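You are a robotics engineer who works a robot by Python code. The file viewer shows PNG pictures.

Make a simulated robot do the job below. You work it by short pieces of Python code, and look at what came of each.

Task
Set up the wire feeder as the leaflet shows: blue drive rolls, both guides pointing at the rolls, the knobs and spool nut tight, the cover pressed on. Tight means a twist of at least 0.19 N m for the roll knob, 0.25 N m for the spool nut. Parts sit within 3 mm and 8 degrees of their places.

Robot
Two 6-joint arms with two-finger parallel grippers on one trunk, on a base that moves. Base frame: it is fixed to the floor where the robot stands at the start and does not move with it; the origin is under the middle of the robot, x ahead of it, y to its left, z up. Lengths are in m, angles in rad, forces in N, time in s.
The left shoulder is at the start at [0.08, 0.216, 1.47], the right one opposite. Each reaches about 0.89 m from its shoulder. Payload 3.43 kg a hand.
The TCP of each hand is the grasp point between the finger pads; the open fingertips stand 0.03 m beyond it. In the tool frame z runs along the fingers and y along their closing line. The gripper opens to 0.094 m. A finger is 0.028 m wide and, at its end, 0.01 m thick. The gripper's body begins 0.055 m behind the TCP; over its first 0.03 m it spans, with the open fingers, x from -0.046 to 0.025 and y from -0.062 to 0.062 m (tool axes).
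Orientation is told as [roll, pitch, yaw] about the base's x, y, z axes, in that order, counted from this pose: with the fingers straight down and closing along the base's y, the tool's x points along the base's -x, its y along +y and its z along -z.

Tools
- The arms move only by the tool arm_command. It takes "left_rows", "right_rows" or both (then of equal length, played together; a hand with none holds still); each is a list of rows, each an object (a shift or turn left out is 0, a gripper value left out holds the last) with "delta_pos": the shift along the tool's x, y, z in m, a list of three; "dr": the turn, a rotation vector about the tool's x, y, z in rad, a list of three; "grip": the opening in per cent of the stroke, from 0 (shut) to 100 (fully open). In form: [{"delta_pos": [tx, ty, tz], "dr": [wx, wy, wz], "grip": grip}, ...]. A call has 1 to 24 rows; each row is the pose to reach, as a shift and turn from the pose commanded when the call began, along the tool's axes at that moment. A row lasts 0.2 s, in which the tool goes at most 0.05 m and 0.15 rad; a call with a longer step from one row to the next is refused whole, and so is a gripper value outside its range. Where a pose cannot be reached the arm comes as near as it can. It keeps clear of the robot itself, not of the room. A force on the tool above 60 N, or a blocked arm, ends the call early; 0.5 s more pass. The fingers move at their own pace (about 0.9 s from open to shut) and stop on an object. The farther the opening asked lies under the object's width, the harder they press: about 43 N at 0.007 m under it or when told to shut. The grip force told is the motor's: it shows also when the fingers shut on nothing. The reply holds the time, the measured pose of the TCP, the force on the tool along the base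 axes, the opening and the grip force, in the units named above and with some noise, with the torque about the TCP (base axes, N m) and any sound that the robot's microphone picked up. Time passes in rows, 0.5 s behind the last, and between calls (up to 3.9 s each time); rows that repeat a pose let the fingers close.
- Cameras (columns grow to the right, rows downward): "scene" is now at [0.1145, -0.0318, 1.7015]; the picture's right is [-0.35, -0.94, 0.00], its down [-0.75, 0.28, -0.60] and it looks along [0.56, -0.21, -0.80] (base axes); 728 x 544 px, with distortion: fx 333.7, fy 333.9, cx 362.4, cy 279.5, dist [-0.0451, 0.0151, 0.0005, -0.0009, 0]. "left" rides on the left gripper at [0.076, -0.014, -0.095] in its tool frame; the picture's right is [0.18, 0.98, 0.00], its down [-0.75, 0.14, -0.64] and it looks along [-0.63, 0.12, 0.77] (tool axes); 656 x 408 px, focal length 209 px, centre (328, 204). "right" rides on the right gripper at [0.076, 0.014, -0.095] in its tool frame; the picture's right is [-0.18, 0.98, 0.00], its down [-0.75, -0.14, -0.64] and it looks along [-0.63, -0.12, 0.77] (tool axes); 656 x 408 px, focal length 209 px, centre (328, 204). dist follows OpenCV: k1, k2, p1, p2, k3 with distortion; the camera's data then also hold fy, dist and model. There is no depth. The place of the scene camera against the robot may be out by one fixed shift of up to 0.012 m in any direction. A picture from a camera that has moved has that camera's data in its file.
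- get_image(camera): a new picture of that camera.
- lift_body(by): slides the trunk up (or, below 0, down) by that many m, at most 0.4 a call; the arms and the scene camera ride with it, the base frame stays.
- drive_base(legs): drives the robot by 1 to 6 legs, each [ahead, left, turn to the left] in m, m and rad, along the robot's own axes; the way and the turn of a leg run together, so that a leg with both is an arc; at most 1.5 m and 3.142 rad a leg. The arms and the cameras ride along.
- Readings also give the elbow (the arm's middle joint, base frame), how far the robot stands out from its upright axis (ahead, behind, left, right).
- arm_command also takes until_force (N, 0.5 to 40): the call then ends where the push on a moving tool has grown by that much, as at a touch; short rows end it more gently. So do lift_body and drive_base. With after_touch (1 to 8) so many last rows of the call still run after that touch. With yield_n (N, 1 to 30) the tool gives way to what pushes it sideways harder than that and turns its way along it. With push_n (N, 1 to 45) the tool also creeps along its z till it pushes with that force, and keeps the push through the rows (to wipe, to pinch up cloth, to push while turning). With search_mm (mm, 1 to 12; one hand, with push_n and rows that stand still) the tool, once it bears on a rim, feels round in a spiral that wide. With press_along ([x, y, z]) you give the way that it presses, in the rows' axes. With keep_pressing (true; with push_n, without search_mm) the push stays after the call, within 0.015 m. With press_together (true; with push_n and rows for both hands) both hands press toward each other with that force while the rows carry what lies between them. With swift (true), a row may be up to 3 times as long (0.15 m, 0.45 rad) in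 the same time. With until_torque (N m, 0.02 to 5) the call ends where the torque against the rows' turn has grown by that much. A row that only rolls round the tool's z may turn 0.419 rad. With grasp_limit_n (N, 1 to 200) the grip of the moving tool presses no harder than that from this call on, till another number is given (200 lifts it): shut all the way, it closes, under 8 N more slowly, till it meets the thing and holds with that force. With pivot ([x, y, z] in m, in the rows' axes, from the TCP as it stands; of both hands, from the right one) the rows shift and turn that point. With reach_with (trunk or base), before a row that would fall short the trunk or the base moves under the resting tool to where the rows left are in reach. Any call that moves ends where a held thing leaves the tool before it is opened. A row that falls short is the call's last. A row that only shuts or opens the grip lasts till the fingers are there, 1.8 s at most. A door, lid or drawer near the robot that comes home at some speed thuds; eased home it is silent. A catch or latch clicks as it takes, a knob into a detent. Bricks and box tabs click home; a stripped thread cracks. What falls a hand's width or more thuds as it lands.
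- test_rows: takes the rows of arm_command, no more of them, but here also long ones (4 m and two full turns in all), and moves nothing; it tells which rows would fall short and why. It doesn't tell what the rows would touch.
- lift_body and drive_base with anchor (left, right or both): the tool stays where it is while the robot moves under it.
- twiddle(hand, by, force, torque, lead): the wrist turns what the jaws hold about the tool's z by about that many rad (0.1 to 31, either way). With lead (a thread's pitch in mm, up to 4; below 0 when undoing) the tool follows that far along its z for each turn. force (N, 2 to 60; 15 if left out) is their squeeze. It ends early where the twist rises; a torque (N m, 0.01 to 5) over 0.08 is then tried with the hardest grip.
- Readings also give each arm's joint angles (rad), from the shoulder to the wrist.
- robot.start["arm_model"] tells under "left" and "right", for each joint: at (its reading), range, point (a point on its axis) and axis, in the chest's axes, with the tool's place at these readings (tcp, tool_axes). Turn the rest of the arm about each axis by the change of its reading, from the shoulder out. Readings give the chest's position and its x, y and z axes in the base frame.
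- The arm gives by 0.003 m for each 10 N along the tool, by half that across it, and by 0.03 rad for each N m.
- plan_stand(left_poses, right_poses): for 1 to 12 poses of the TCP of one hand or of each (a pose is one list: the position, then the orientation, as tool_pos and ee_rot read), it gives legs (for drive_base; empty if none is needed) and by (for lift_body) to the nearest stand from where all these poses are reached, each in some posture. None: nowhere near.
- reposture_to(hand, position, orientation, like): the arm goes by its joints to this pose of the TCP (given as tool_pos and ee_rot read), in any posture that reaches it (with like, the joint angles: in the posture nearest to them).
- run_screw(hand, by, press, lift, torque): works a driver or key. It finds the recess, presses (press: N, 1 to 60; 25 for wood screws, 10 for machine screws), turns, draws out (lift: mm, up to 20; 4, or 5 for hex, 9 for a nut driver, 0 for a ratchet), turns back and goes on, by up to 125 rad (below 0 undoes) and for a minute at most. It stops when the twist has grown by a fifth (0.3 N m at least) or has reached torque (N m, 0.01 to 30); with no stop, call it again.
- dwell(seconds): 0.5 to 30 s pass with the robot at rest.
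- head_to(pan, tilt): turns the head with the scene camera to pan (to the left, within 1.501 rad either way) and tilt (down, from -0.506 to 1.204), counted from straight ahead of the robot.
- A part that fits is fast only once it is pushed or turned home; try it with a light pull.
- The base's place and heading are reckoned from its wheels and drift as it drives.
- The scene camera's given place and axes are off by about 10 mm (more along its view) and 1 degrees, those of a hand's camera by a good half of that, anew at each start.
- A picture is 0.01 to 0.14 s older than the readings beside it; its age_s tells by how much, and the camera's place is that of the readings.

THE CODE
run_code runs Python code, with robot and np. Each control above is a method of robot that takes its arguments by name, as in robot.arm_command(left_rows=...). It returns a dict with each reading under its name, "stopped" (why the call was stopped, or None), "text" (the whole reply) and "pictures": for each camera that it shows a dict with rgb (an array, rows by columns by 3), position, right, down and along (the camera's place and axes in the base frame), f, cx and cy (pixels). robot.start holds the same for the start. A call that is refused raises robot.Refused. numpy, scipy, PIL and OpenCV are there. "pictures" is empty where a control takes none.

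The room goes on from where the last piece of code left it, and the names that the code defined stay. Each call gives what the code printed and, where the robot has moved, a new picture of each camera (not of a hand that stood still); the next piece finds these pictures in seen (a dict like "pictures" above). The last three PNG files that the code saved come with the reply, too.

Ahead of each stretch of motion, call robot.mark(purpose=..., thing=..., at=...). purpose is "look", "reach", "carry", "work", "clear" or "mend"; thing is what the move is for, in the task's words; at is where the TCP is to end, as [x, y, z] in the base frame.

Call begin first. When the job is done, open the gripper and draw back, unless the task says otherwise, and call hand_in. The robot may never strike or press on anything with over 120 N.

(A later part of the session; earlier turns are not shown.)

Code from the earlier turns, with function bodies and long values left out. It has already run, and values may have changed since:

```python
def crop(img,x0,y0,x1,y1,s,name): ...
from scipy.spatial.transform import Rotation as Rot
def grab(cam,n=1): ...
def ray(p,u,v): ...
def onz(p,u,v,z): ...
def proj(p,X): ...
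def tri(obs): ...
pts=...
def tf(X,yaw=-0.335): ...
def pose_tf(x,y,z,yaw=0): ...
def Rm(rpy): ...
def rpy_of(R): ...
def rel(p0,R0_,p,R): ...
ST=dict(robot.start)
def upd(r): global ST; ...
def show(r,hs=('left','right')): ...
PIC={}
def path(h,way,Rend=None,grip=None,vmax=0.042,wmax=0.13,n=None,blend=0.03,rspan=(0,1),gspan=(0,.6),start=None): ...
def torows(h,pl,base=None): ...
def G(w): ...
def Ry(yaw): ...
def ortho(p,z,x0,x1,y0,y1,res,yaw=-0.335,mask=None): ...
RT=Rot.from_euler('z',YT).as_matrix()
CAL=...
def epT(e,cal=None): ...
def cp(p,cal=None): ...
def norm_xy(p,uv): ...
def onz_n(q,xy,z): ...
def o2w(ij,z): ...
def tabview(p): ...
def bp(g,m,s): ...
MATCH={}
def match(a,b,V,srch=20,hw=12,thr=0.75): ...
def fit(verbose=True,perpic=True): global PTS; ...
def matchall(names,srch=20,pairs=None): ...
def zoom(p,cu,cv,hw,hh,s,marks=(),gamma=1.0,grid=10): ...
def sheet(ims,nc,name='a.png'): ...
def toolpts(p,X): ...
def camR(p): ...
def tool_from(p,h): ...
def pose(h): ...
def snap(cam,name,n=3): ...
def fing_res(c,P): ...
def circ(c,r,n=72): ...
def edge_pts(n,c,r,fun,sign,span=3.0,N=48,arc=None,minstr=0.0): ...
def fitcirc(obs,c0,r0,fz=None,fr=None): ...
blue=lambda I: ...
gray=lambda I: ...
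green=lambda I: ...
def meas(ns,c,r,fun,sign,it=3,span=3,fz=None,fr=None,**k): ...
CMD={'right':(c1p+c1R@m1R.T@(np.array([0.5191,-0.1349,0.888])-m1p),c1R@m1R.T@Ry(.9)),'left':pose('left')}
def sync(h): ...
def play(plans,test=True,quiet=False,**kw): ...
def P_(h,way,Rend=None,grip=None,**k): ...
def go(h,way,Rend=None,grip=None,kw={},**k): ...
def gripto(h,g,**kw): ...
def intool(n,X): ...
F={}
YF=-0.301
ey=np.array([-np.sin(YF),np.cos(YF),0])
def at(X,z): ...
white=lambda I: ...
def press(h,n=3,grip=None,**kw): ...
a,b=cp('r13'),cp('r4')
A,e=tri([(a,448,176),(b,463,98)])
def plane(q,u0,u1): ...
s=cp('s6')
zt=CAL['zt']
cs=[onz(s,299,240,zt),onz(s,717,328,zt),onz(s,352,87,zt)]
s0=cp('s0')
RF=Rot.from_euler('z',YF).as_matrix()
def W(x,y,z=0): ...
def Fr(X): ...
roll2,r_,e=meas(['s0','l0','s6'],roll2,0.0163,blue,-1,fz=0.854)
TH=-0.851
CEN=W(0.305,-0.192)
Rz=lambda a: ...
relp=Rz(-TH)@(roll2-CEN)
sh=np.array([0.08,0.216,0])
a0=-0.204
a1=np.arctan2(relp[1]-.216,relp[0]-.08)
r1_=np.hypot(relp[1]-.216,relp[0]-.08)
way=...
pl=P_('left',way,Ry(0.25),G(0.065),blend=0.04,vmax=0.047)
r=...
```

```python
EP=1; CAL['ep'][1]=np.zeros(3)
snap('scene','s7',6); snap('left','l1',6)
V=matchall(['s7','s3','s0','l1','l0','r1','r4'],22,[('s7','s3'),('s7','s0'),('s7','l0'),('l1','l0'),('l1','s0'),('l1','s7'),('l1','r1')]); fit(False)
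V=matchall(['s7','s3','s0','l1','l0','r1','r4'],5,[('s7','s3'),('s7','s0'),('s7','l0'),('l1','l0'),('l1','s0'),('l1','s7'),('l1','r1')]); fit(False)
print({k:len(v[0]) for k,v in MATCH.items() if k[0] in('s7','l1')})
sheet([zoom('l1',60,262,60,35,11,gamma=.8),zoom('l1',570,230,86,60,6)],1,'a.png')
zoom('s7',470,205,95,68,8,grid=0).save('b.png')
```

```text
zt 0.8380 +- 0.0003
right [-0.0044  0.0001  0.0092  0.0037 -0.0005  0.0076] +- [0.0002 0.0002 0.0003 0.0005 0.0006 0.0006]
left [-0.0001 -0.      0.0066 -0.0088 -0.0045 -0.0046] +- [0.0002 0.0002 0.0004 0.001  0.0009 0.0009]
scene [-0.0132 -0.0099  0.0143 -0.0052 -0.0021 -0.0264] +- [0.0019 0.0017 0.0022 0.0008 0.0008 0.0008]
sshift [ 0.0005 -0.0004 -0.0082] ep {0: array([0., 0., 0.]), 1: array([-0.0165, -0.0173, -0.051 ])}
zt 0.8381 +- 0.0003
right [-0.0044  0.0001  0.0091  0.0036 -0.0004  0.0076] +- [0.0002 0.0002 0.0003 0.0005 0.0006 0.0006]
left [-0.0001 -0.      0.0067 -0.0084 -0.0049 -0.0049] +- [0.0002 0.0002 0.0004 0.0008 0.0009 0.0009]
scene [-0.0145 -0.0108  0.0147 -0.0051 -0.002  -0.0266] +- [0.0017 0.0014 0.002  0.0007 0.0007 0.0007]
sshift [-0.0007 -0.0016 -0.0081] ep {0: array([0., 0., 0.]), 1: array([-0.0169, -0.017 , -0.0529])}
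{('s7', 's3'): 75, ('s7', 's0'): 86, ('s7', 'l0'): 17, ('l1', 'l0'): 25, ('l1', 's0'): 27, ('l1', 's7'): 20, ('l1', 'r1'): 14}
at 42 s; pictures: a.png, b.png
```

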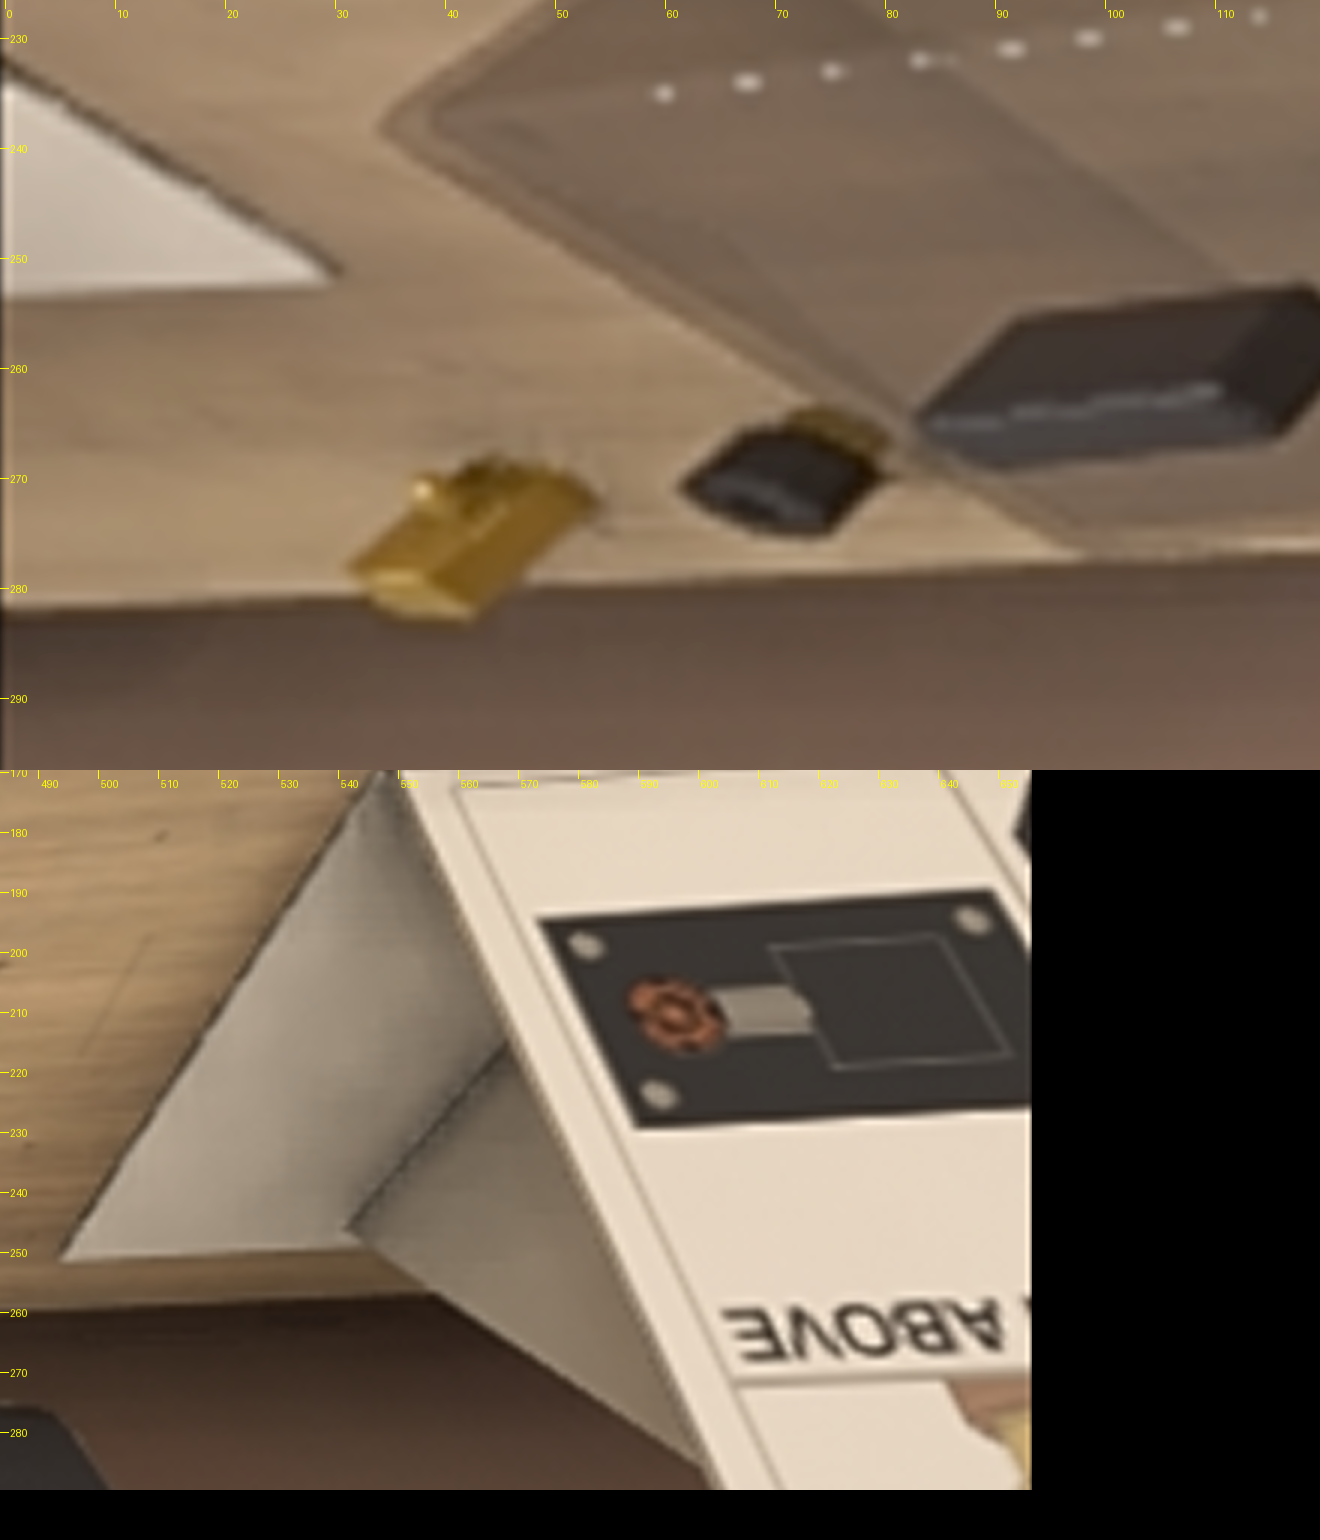

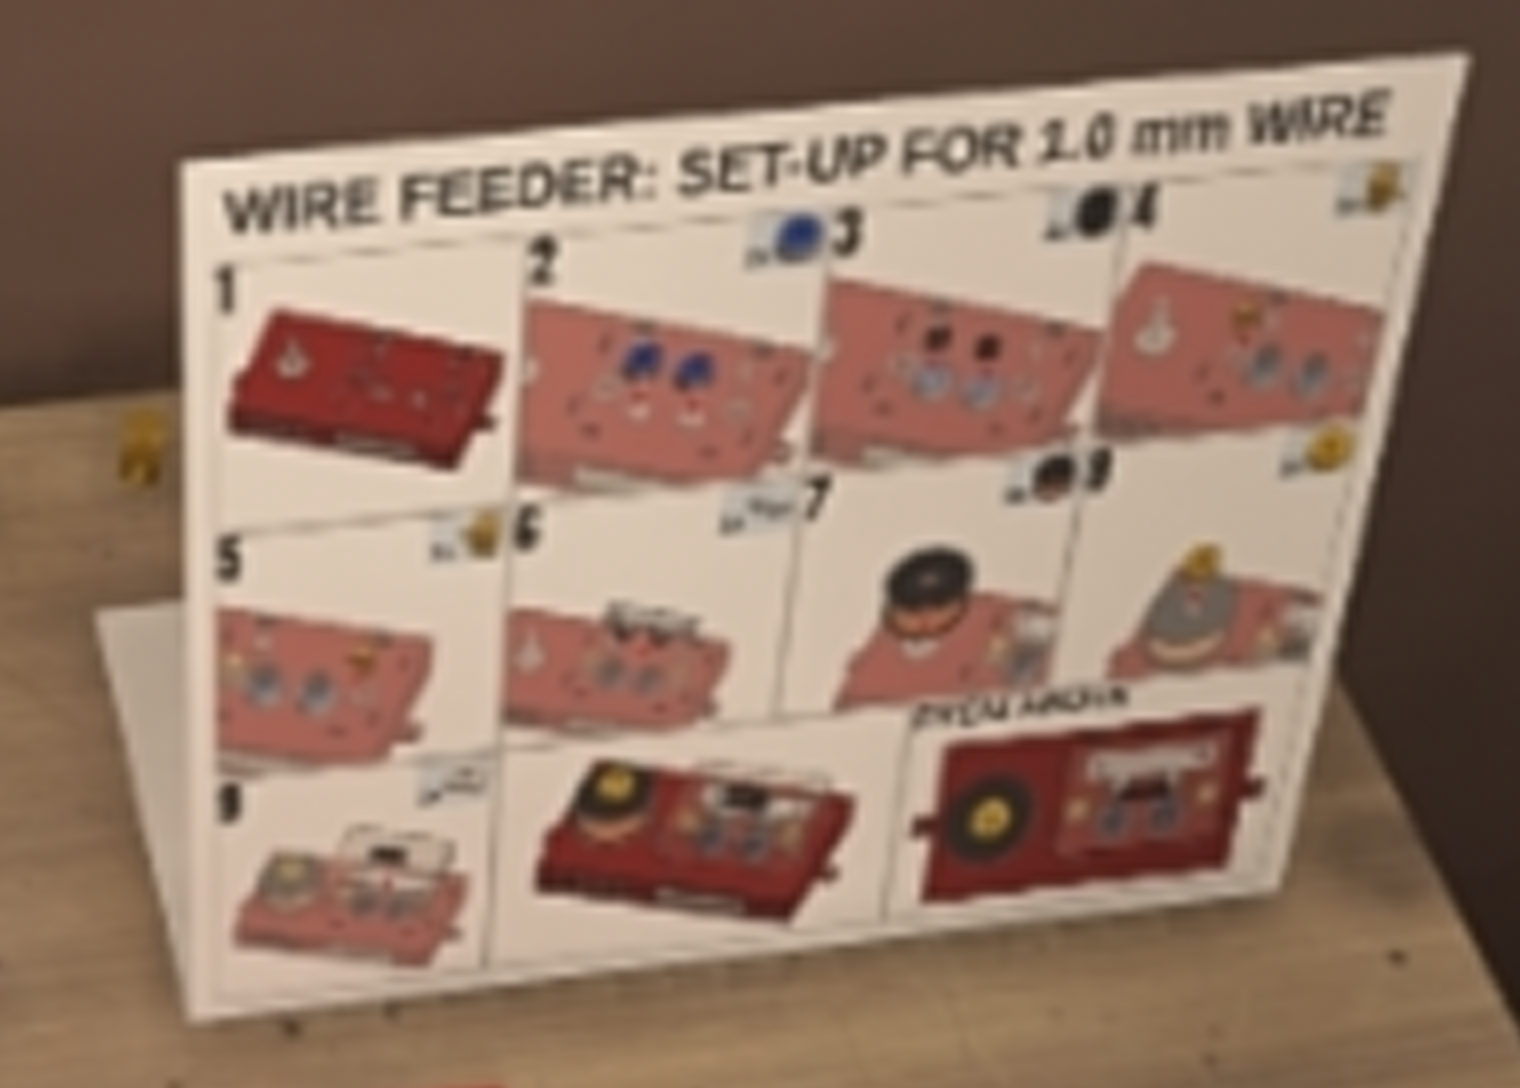

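```python
def w2o(X): R,t=epT(EP); return (np.asarray(X,float)-t)@R
def o2wp(X): R,t=epT(EP); return np.asarray(X,float)@R.T+t
def Ro(Rw): return epT(EP)[0].T@Rw
def RyF(yaw): return Ry(YF+yaw)
def basew():
    b=ST['robot x, y, heading']; return o2wp([b[0],b[1],0]), b[2]+CAL['ep'][EP][2]
c,hd=basew(); print(Fr(c),hd-YF)
s=cp('s7'); print('edge',Fr(onz(s,300,395,CAL['zt'])),Fr(onz(s,602,342,CAL['zt'])))
d=Rz(-hd)@(CEN-c); print(d)
r=upd(robot.drive_base(legs=[[d[0],d[1],0]])); show(r)
EP=2; CAL['ep'][2]=CAL['ep'][1].copy()
snap('scene','s8',6); snap('left','l2',4)
prs=[('s8','s7'),('s8','s3'),('s8','s0'),('s8','l0'),('l2','l0'),('l2','l1'),('l2','s8'),('l2','s0')]
V=matchall(['s8','s7','s3','s0','l2','l1','l0'],15,prs); fit(False)
V=matchall(['s8','s7','s3','s0','l2','l1','l0'],4,prs); fit(False)
c,hd=basew(); print(Fr(c),hd-YF)
roll2,r_,e=meas(['l2','l1','l0'],roll2,0.0163,blue,-1); print(roll2,Fr(roll2),r_,e, intool('l2',roll2))
```

```text
[ 0.2162 -0.1315  0.    ] -0.537927857880919
edge [ 0.4849 -0.0348  0.8381] [ 0.485  -0.8313  0.8381]
[ 0.1073 -0.0065  0.    ]
t 43.4 stopped: None
  left pos [0.885, 0.0339, 1.0157] rot [-0.009, 0.0, -0.546] F [0.2, -0.1, -0.7] T [0.02, -0.04, 0.0] w 0.0649 grip 0.1 q [1.239, 0.403, 0.0, 1.506, 0.003, -1.916, -0.993]
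  right pos [0.2141, -0.9909, 0.9941] rot [0.003, 0.0, 0.474] F [0.0, 0.1, -0.1] T [0.01, -0.02, -0.01] w 0.0537 grip 0.2 q [0.641, 0.471, 0.0, 1.328, -0.002, -1.801, -1.906]
  base [0.2419, -0.2745, -0.79] chest [0.2368, -0.2707, 1.4698]
zt 0.8380 +- 0.0003
right [-0.0044  0.0001  0.0092  0.0036 -0.0004  0.0076] +- [0.0001 0.0002 0.0003 0.0005 0.0006 0.0006]
left [-0.      0.      0.0066 -0.0085 -0.0051 -0.0052] +- [0.0002 0.0002 0.0004 0.0007 0.0008 0.0008]
scene [-0.0137 -0.0102  0.0155 -0.0053 -0.0019 -0.0264] +- [0.0014 0.0013 0.0019 0.0006 0.0007 0.0007]
sshift [-0.0002 -0.0009 -0.0071] ep {0: array([0., 0., 0.]), 1: array([-0.0172, -0.0169, -0.0534]), 2: array([-0.0171, -0.0156, -0.0513])}
zt 0.8380 +- 0.0003
right [-0.0044  0.0001  0.0092  0.0036 -0.0004  0.0076] +- [0.0001 0.0002 0.0003 0.0005 0.0006 0.0006]
left [-0.      0.      0.0066 -0.0084 -0.0052 -0.0052] +- [0.0002 0.0002 0.0004 0.0007 0.0008 0.0008]
scene [-0.0138 -0.0102  0.0154 -0.0053 -0.0019 -0.0265] +- [0.0014 0.0013 0.0019 0.0006 0.0007 0.0007]
sshift [-0.0001 -0.001  -0.0072] ep {0: array([0., 0., 0.]), 1: array([-0.0172, -0.0169, -0.0534]), 2: array([-0.017 , -0.0156, -0.0513])}
[ 0.3069 -0.1937  0.    ] -0.5403251476335116
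[ 0.9001 -0.0065  0.8536] [0.8616 0.2607 0.8536] 0.01636397517719125 0.09182729355590974 [[-0.0065 -0.001   0.1631]]
at 43 s; pictures: scene, right, left
```

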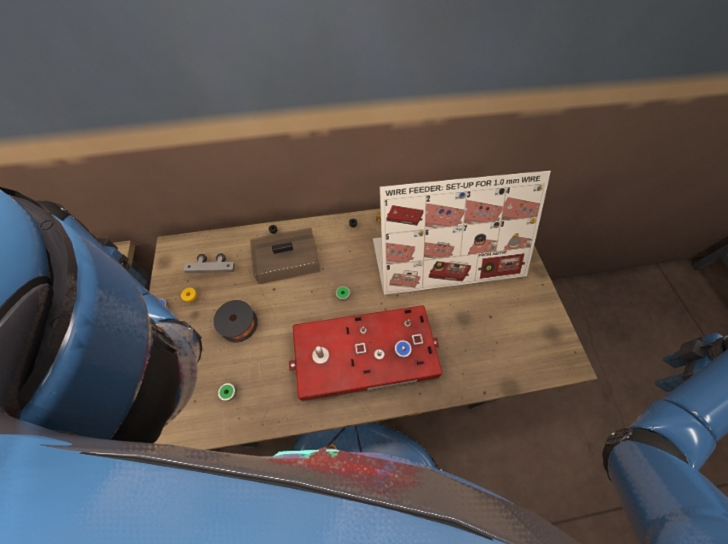

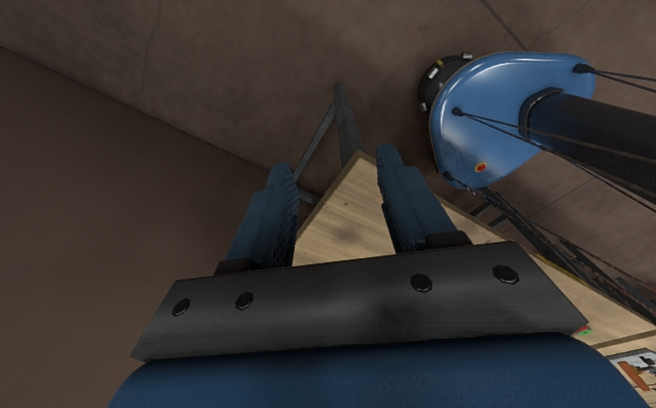

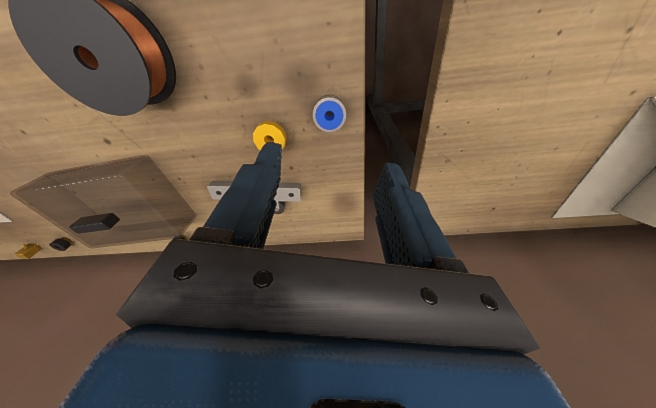

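```python
def gow(h,way,Rw=None,grip=None,kw={},**k): return go(h,[w2o(w) for w in way],None if Rw is None else Ro(Rw),grip,kw,**k)
def mark(purpose,thing,X): robot.mark(purpose=purpose,thing=thing,at=[float(v) for v in w2o(X)])
def toolw(n):
    """true tool pose in the world, from the fitted camera"""
    p=PIC[n]; q=cp(p); c2=dict(CAL); c2['pic']={}; c2['ep']={}; q0=cp(p,c2)
    Rq=camR(q)@camR(q0).T
    return q['position']+Rq@(p['tp']-q0['position']),Rq@p['tR']
def intool(n,X): t,R=toolw(n); return (np.atleast_2d(X)-t)@R
def toolpts(n,X): t,R=toolw(n if isinstance(n,str) else n['name']); return np.atleast_2d(X)@R.T+t
def rep(n): t,R=toolw(n); print(n,'tool F',Fr(t),'rpy F',rpy_of(RF.T@R))
def reg(n,others,srch=5):
    matchall([n]+others,srch,[(n,o) for o in others])
    import io,contextlib
    with contextlib.redirect_stdout(io.StringIO()): fit(False)
    print(n,'matches',[len(MATCH.get((n,o),[[]])[0]) for o in others],'corr',CAL['pic'].get(n),'zt %.4f'%CAL['zt'])
sync('left'); mark('reach','second blue drive roll',at(roll2,0.869))
gow('left',[at(roll2,0.96),at(roll2,0.889)],RyF(-0.3),G(0.06),vmax=0.035)
snap('left','l3'); reg('l3',['l2','l1','l0']); rep('l3')
c,r_,e=meas(['l3'],roll2,0.0163,blue,-1,fz=roll2[2]); print(c-roll2,r_,e,intool('l3',c))
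```

```text
t 45.1 stopped: None
  left pos [0.8897, 0.0252, 0.8878] rot [-0.003, 0.004, -0.555] F [0.1, 0.4, -0.2] T [0.04, -0.04, 0.02] w 0.0598 grip 0.1 q [1.225, 0.393, 0.0, 1.119, -0.002, -1.517, -0.988]
  base [0.2421, -0.2748, -0.79] chest [0.2394, -0.2748, 1.47]
  > left joints allow a turn about the tool's z of: [1.92, -3.84]
l3 matches [41, 38, 23] corr [-0.0006  0.0003  0.0005 -0.0016 -0.0008 -0.0001] zt 0.8380
l3 tool F [0.8623 0.2582 0.8886] rpy F [-0.0008  0.0048 -0.3043]
[-0.0001  0.0001  0.    ] 0.016482139493715377 0.09492737618584488 [[0.0014 0.0022 0.0349]]
at 45 s; pictures: scene, left
```

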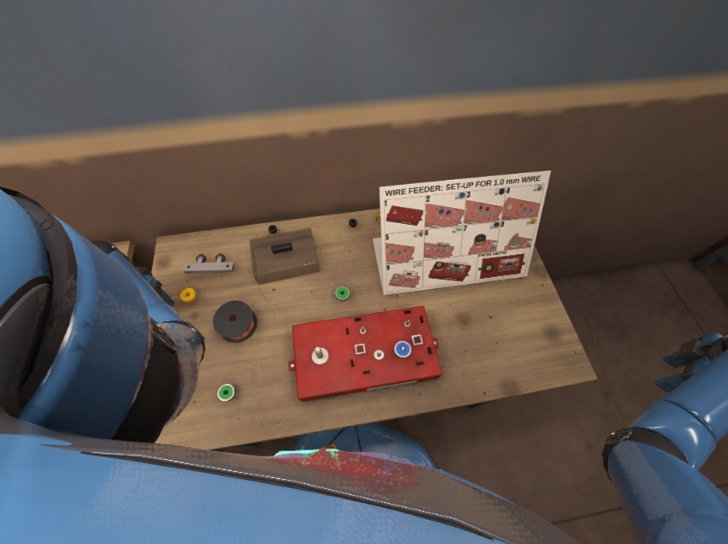

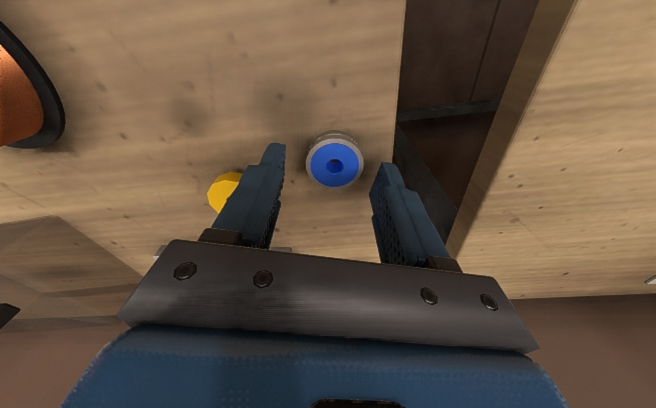

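```python
def corr(h,n):
    """world offset: commanded minus true, at picture n"""
    return o2wp(CMD[h][0])-toolw(n)[0]
def descend(h,X,Rw,z0,z1,step=0.003,grip=None,**kw):
    n=max(2,int(np.ceil(abs(z0-z1)/step)))
    return play({h:[(w2o(at(X,z)),Ro(Rw),grip) for z in np.linspace(z0,z1,n+1)[1:]]},**kw)
off=corr('left','l3'); print(off)
r=descend('left',roll2+off,RyF(-0.3),0.889+off[2],0.8690+off[2],0.005,until_force=4)
gripto('left',0)
snap('left','l4')
c,r_,e=meas(['l4'],roll2,0.0163,blue,-1,fr=0.0163); heldL=intool('l4',c)[0]; print(heldL,e,ST['left_width'])
# left shaft from the right hand's close pictures
reg('r13',['r10','r9','r4','r0']); reg('r12',['r10','r9','r13'])
c,r_,e=meas(['r13','r12','r11','r0'],F['discL'],0.012,white,-1,span=2,fz=0.8915); print(c,r_,e,Fr(c)); F['discL']=c
c,r_,e=meas(['r13','s6','s8'],at(F['discR'],.908),0.0163,blue,-1,fr=.0163); print(c,r_,e,Fr(c)); F['rollR']=c
```

```text
[0.0004 0.0018 0.0004]
(resynced left)
t 46.9 stopped: stopped in row 5 (left hand): the force on the tool changed by as much as was asked; the commanded pose now lies on the row's line, as far along as the tool got
  left pos [0.89, 0.029, 0.8706] rot [-0.003, 0.006, -0.553] F [-1.2, 0.0, 0.8] T [0.02, -0.03, -0.02] w 0.0598 grip 0.0 q [1.23, 0.41, 0.0, 1.033, -0.002, -1.449, -0.993]
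  base [0.2421, -0.2748, -0.79] chest [0.2393, -0.2746, 1.47]
  > left joints allow a turn about the tool's z of: [1.92, -4.014]
t 48.4 stopped: None
  left pos [0.8896, 0.0293, 0.8706] rot [-0.001, 0.006, -0.551] F [-0.7, -0.3, 1.6] T [0.04, 0.02, 0.01] w 0.038 grip 42.9 q [1.23, 0.41, 0.0, 1.035, -0.002, -1.447, -0.993]
  base [0.2421, -0.2748, -0.79] chest [0.2392, -0.2747, 1.47]
  > left joints allow a turn about the tool's z of: [1.92, -4.014]
[-0.0004 -0.      0.0156] 0.10136281877953784 0.038
r13 matches [26, 26, 3, 0] corr [-0.0003 -0.0005 -0.0001  0.0019  0.0005 -0.0002] zt 0.8382
r12 matches [26, 27, 27] corr [-0.0004 -0.0006  0.0004  0.0004  0.0006 -0.0011] zt 0.8383
[ 0.5109 -0.4668  0.8915] 0.011809029285695005 0.22698278045297715 [ 0.6263 -0.2943  0.8915]
[ 0.4938 -0.5208  0.9085] 0.0163 0.1823347062091863 [ 0.626  -0.351   0.9085]
at 48 s; pictures: scene, left
```

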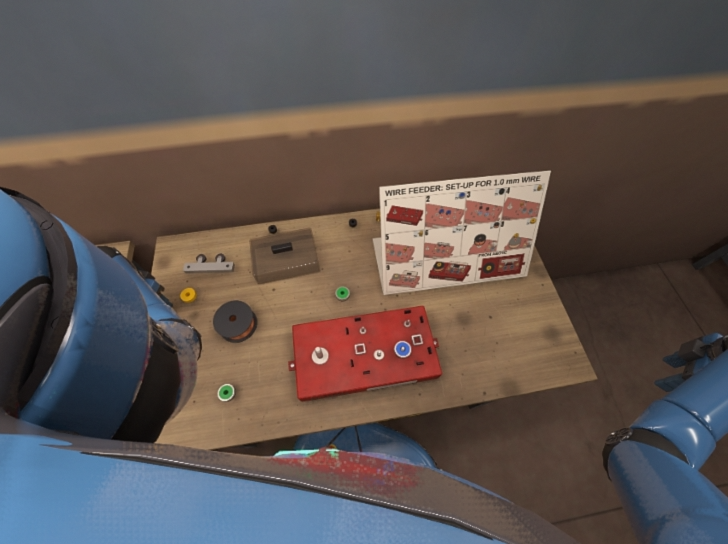

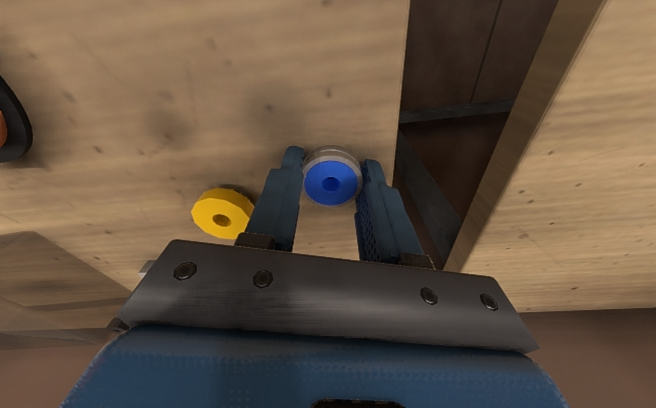

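```python
mark('carry','second blue drive roll',at(F['discL'],0.924))
gow('left',[at(roll2,0.94),W(0.80,0.02,0.975),W(0.715,-0.2,0.985),at(F['discL'],0.972),at(F['discL'],0.954)],RyF(-np.pi/2),grip=0,gspan=(0,1),blend=0.05,vmax=0.034,rspan=(.1,.95))
snap('left','l5'); snap('scene','s9'); reg('l5',['r9','r10','r4','s8','r0','r13']); rep('l5')
c,r_,e=meas(['l5'],toolpts('l5',heldL)[0],0.0163,blue,-1,fr=0.0163); heldL=intool('l5',c)[0]; print(heldL,e)
q=cp('l5')
zoom('l5',328,130,228,130,3,[proj(q,circ(F['discL'],.012)),proj(q,circ(F['rollR'],.0163)),proj(q,circ(F['postR'],.008)),proj(q,circ(F['postL'],.008)),proj(q,circ(F['spin'],.02))],grid=50).save('a.png')
```

```text
t 53.5 stopped: None
  left pos [0.528, -0.4484, 0.9535] rot [-0.001, -0.002, -1.815] F [0.1, -0.6, -0.1] T [-0.01, -0.02, 0.0] w 0.038 grip 42.5 q [-0.496, -0.195, 0.0, 2.046, 0.003, -1.848, -0.527]
  base [0.2421, -0.2748, -0.79] chest [0.2395, -0.2747, 1.47]
  > left joints allow a turn about the tool's z of: [2.443, -3.491]
l5 matches [0, 0, 0, 13, 13, 0] corr [ 0.0006 -0.0003 -0.0001 -0.0002  0.0003  0.0008] zt 0.8384
l5 tool F [ 0.6289 -0.2921  0.9542] rpy F [ 0.0002 -0.0002 -1.563 ]
[-0.      0.0001  0.0154] 0.11356116837539343
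at 53 s; pictures: scene, left, a.png
```

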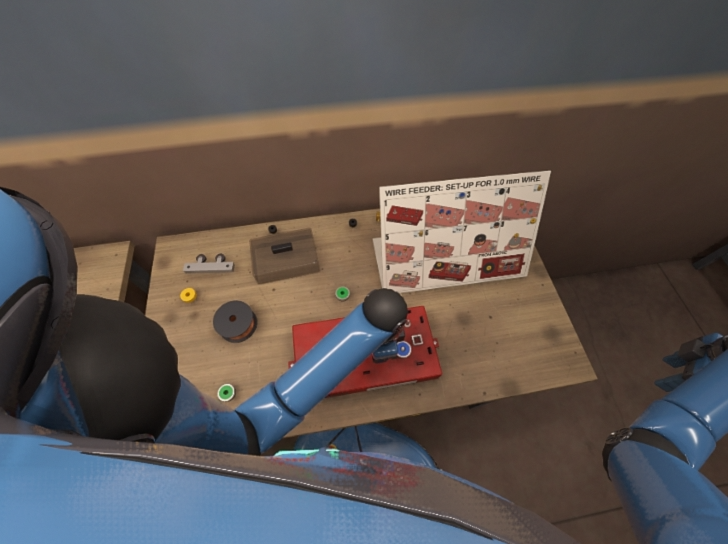

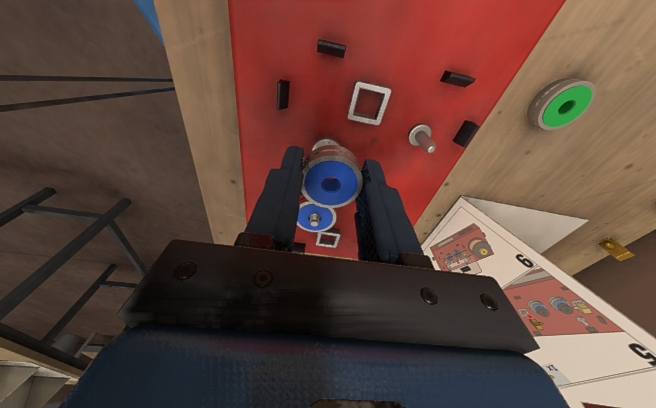

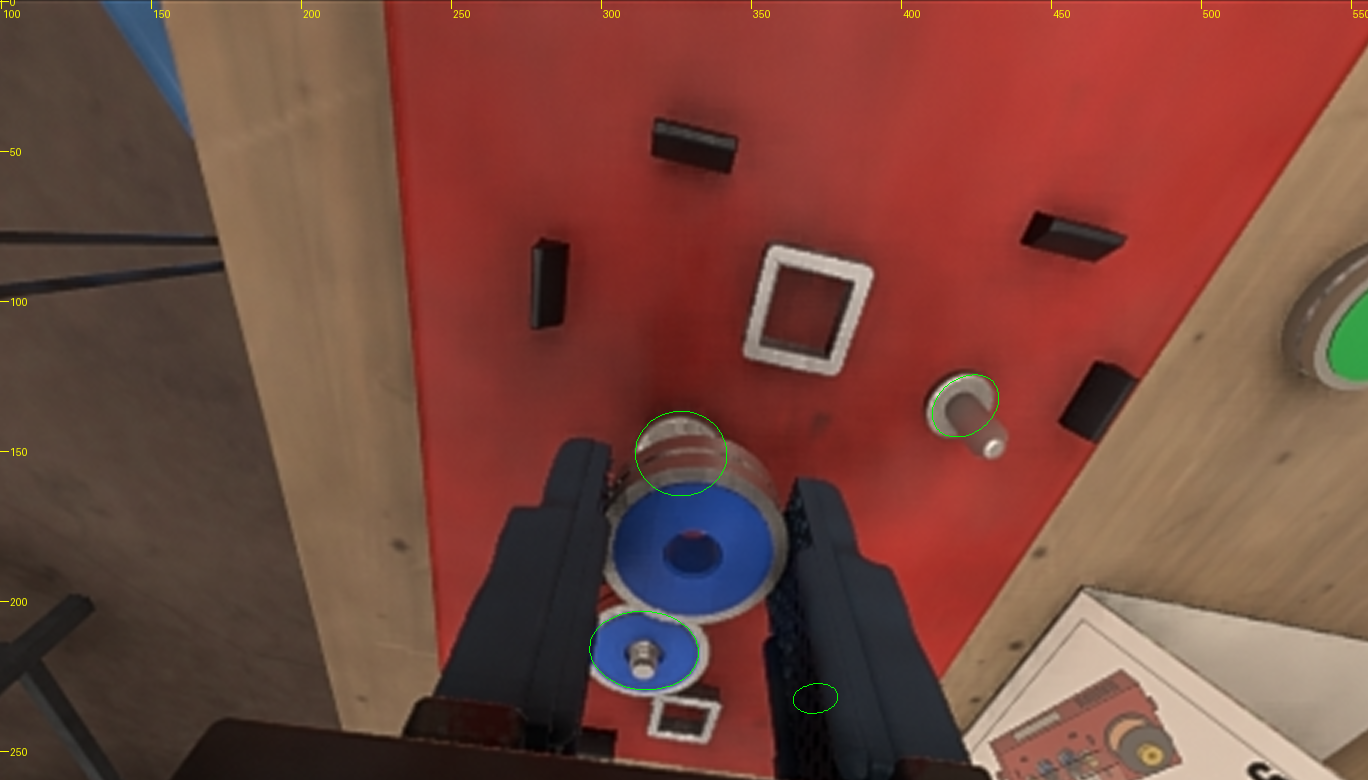

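```python
c,r_,e=meas(['l5'],F['discL'],0.012,white,-1,span=3,fz=0.8915,fr=0.012,arc=(YF+np.pi/2-0.9,YF+np.pi/2+0.9),N=20); print('discL',Fr(c),e)
c2,r_,e=meas(['l5'],F['rollR'],0.0163,blue,-1,fz=0.9085,fr=0.0163); print('rollR',Fr(c2),e)
c3,r_,e=meas(['l5','s8','s3'],F['postL'],0.008,white,-1,span=2,fz=0.891); print('postL',Fr(c3),r_,e); F['postL']=c3
tg=(c+c2+0.056*ey)/2; print(Fr(tg)); F['discL']=at(tg,.8915)
off=corr('left','l5'); print(off)
gow('left',[at(tg+off,0.950)],RyF(-np.pi/2),kw=dict(quiet=True),n=2)
r=descend('left',tg+off,RyF(-np.pi/2),0.950,0.917,0.003,until_force=6)
snap('left','l6'); rep('l6')
zoom('l6',332,175,60,55,8,gamma=.6).save('a.png')
```

```text
discL [ 0.6263 -0.2958  0.8915] 0.10050079711766768
rollR [ 0.626  -0.352   0.9085] 0.25926597930926654
postL [ 0.6917 -0.268   0.891 ] 0.008099798590456295 0.17367574029461064
[ 0.6261 -0.2959  0.9   ]
[-0.0018 -0.0018 -0.0002]
(resynced left)
t 56.7 stopped: stopped in row 10 (left hand): the force on the tool changed by as much as was asked; the commanded pose now lies on the row's line, as far along as the tool got
  left pos [0.525, -0.4522, 0.9242] rot [-0.001, 0.002, -1.815] F [1.3, 2.5, 1.7] T [0.11, -0.02, 0.02] w 0.038 grip 42.8 q [-0.511, -0.199, 0.0, 1.955, 0.002, -1.759, -0.511]
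  base [0.2422, -0.2748, -0.79] chest [0.2397, -0.2743, 1.47]
  > left joints allow a turn about the tool's z of: [2.443, -3.491]
l6 tool F [ 0.6264 -0.297   0.9255] rpy F [ 0.0019  0.0023 -1.5632]
at 57 s; pictures: scene, left, a.png
```

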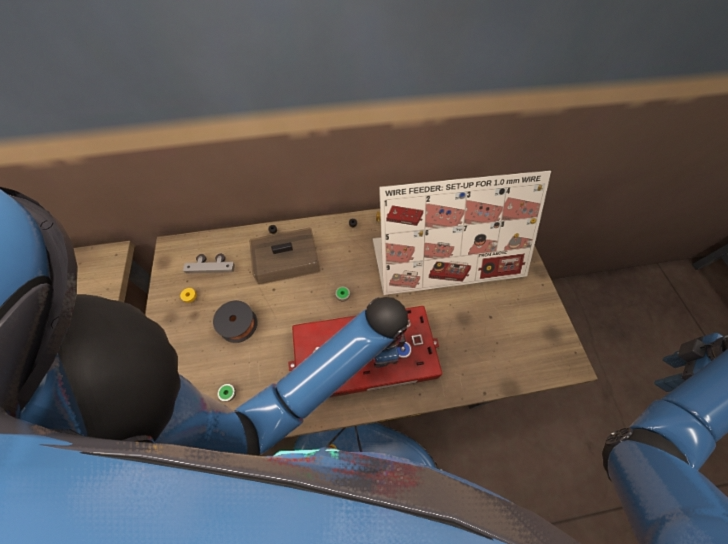

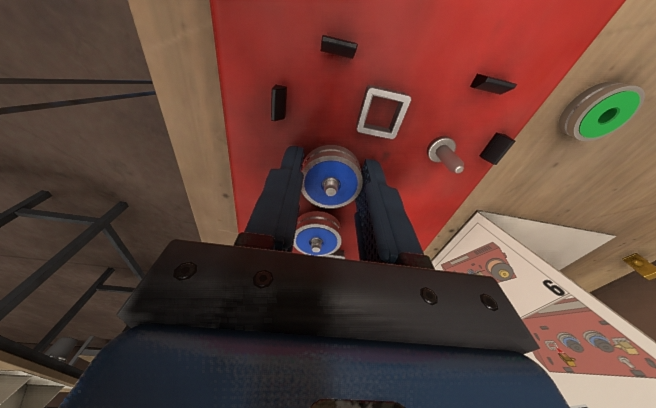

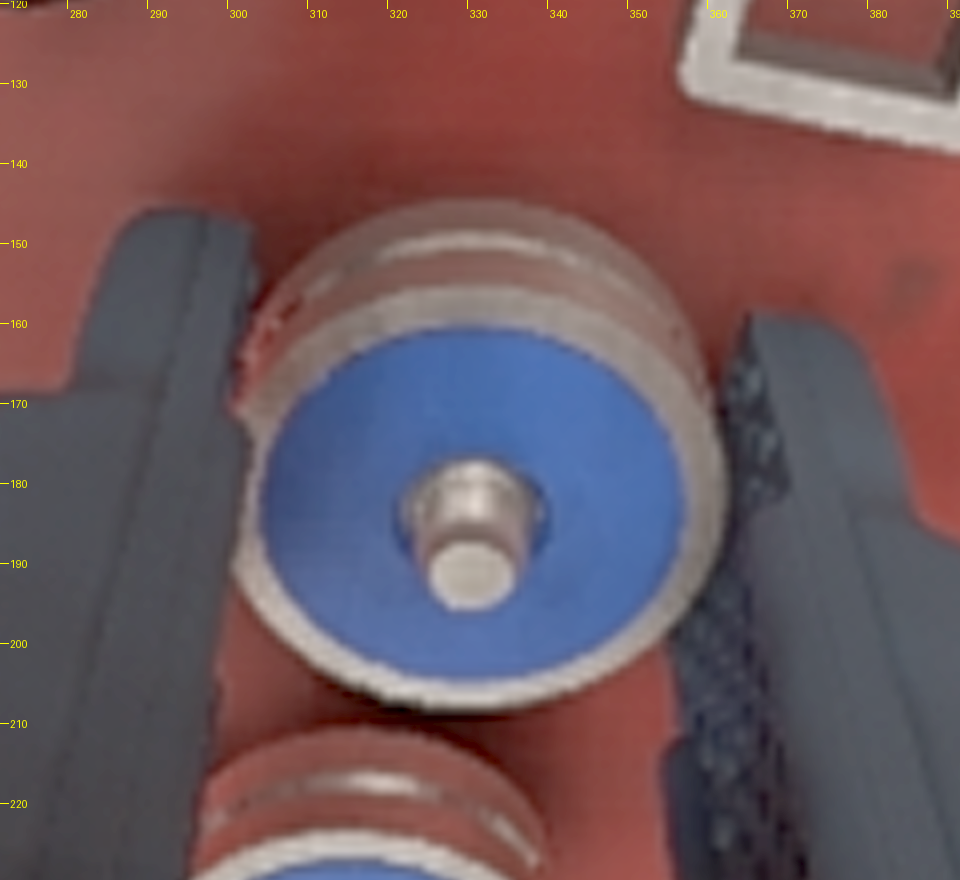

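```python
mark('work','second blue drive roll',at(F['discL'],0.923))
r=press('left',n=4,push_n=12)
mark('clear','second blue drive roll',at(F['discL'],0.985))
c0=at(w2o(F['discL']),CMD['left'][0][2]); Rv=Ro(RyF(-np.pi/2))
pl=[(c0,Rv,G(.052))]*3+P_('left',[at(c0,0.985)],Rv,start=(c0,Rv),vmax=0.03)
play({'left':pl})
snap('left','l7'); reg('l7',['l5','s8','r0','r4']); rep('l7')
c,r_,e=meas(['l7','s8'][:1],at(F['discL'],.908),0.0163,blue,-1,fr=.0163); print('rollL',Fr(c),e)
print('leaf top-left',Fr(tri([(cp('s0'),473.5,171.5),(cp('s8'),379,186.5),(cp('s7'),398,156.5)])[0]))
s=cp('s8'); print('wall foot',Fr(onz(s,560,280,0)),Fr(onz(s,670,262,0)))
for k,o in (('knobB',[('s0',435,212.6),('s8',352.7,222.8),('l1',70,270.5),('l2',60,244.5)]),('knobA',[('s0',369,210),('s8',273,229)]),('guideA',[('s0',457,211),('l1',42,275),('l2',28,250),('l5',616,249)])):
    X,e=tri([(cp(n),u,v) for n,u,v in o]); F[k]=X; print(k,Fr(X),e)
sheet([zoom('s8',560+60,270,100,40,6,gamma=.5,grid=20),zoom('l7',590,240,66,40,9,gamma=.7)],1)
```

```text
t 57.7 stopped: None
  left pos [0.525, -0.4522, 0.9242] rot [0.0, 0.003, -1.815] F [-0.9, 5.2, 12.6] T [0.22, -0.09, 0.03] w 0.038 grip 43.2 q [-0.511, -0.195, 0.0, 1.951, 0.0, -1.758, -0.513]
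  base [0.2421, -0.2747, -0.79] chest [0.2392, -0.273, 1.4699]
  > left joints allow a turn about the tool's z of: [2.443, -3.491]
t 59.2 stopped: None
  left pos [0.5252, -0.4516, 0.9798] rot [0.0, -0.009, -1.824] F [0.1, -0.5, 0.8] T [-0.03, -0.01, 0.04] w 0.0523 grip 0.0 q [-0.506, -0.178, 0.0, 2.114, 0.005, -1.929, -0.525]
  base [0.2421, -0.2748, -0.79] chest [0.2407, -0.2735, 1.4698]
  > left joints allow a turn about the tool's z of: [2.443, -3.491]
l7 matches [14, 26, 10, 8] corr [ 0.     -0.0009  0.0001  0.0003 -0.0012 -0.0006] zt 0.8386
l7 tool F [ 0.6269 -0.2953  0.9804] rpy F [ 0.0004 -0.0065 -1.5716]
rollL [ 0.6263 -0.296   0.9088] 0.04693846275914851
leaf top-left [ 0.9507 -0.3481  1.103 ]
wall foot [ 1.1088 -1.513   0.    ] [ 1.1147 -2.2571  0.    ]
knobB [ 1.0507 -0.298   0.8513] [array([-0.2, -0.1]), array([ 0.2, -0.2]), array([ 0.3, -0.1]), array([-0.5, -0.3])]
knobA [ 1.0623 -0.0554  0.8564] [array([0.1, 0.1]), array([-0.1, -0.1])]
guideA [ 1.0605 -0.3811  0.8526] [array([-0.5, -0.8]), array([-0.3, -0.2]), array([-0.7,  0.1]), array([-3.2, -0.9])]
at 59 s; pictures: scene, left, a.png
```

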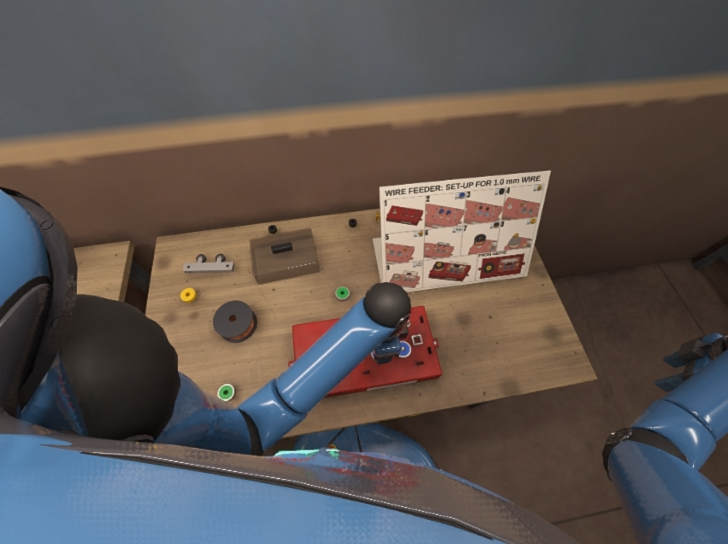

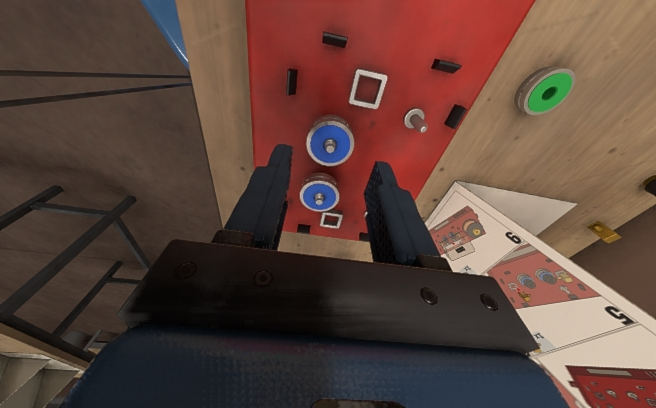

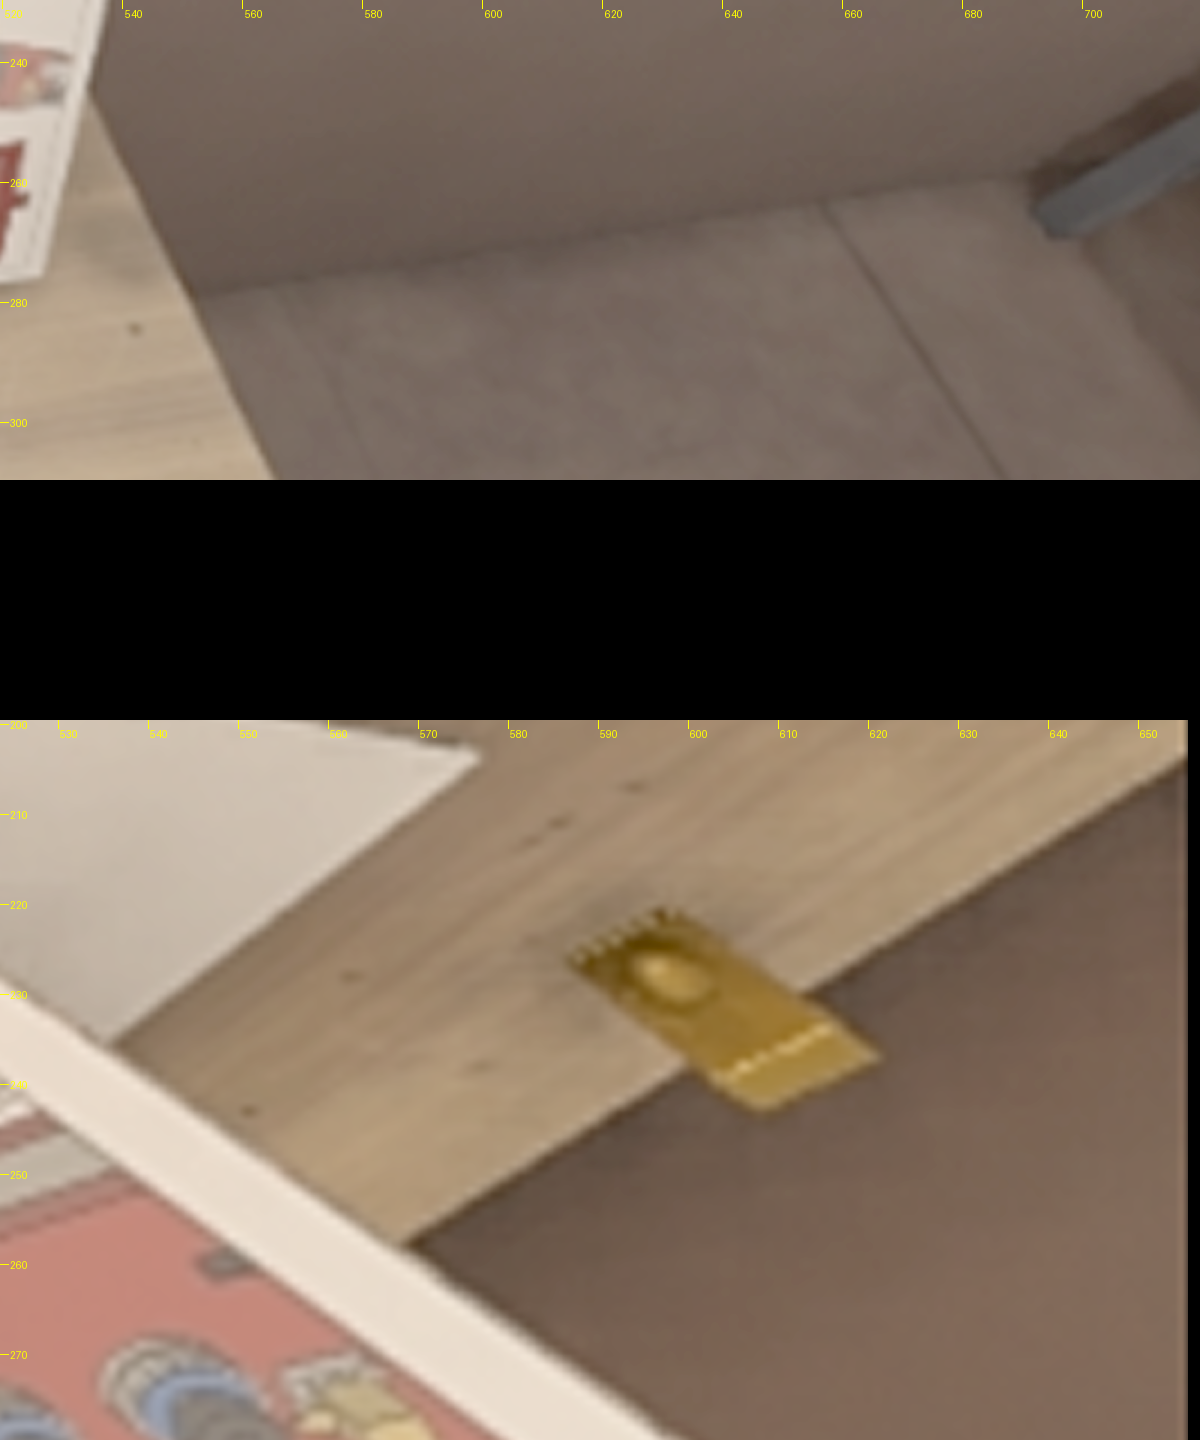

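```python
snap('right','r14',6)
s=cp('s8'); print('wall foot s8',Fr(onz(s,552,279,0)),Fr(onz(s,656,263,0)),Fr(onz(s,688,259,0)))
q=cp('r14'); print('right cam',Fr(q['position']))
print('table back',Fr(onz(cp('l7'),568,258,CAL['zt'])),Fr(onz(cp('l7'),655,204,CAL['zt'])),Fr(onz(cp('l2'),363,239,CAL['zt'])))
def onx(q,u,v,x):
    d=Fr(ray(q,u,v)); p=Fr(q['position']); return p+d*(x-p[0])/d[0]
for n,uv in (('s8',[(364,112),(364,135)]),('s0',[(364,110),(364,130)])):
    for u in uv: print(n,onx(cp(n),*u,1.12),onx(cp(n),*u,1.10))
sheet([zoom('r14',160,130,160,100,4,gamma=.45,grid=20),zoom('s8',364,120,160,50,4,gamma=.8,grid=20),zoom('s0',364,120,160,50,4,gamma=.8,grid=20)],1,'a.png')
sheet([zoom('s0',235,235,60,60,6,gamma=.6,grid=20),zoom('s1',305,90,60,70,6,gamma=.6,grid=20),zoom('s2',420,200,60,60,6,gamma=.6,grid=20),zoom('s6',615,190,60,60,6,gamma=.6,grid=20)],2,'b.png')
```

```text
wall foot s8 [ 1.1226 -1.4684  0.    ] [ 1.1222 -2.1639  0.    ] [ 1.1162 -2.3854  0.    ]
right cam [ 0.4008 -0.936   1.0828]
table back [ 1.1044 -0.4635  0.8386] [ 1.1048 -0.3294  0.8386] [1.1051 0.3011 0.8386]
s8 [ 1.12   -0.3396  1.175 ] [ 1.1    -0.336   1.1893]
s8 [ 1.12   -0.3406  1.1107] [ 1.1    -0.3369  1.1269]
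s0 [ 1.12   -0.0332  1.1981] [ 1.1    -0.0322  1.208 ]
s0 [ 1.12   -0.0342  1.1349] [ 1.1    -0.0332  1.1462]
at 59 s; pictures: b.png
```

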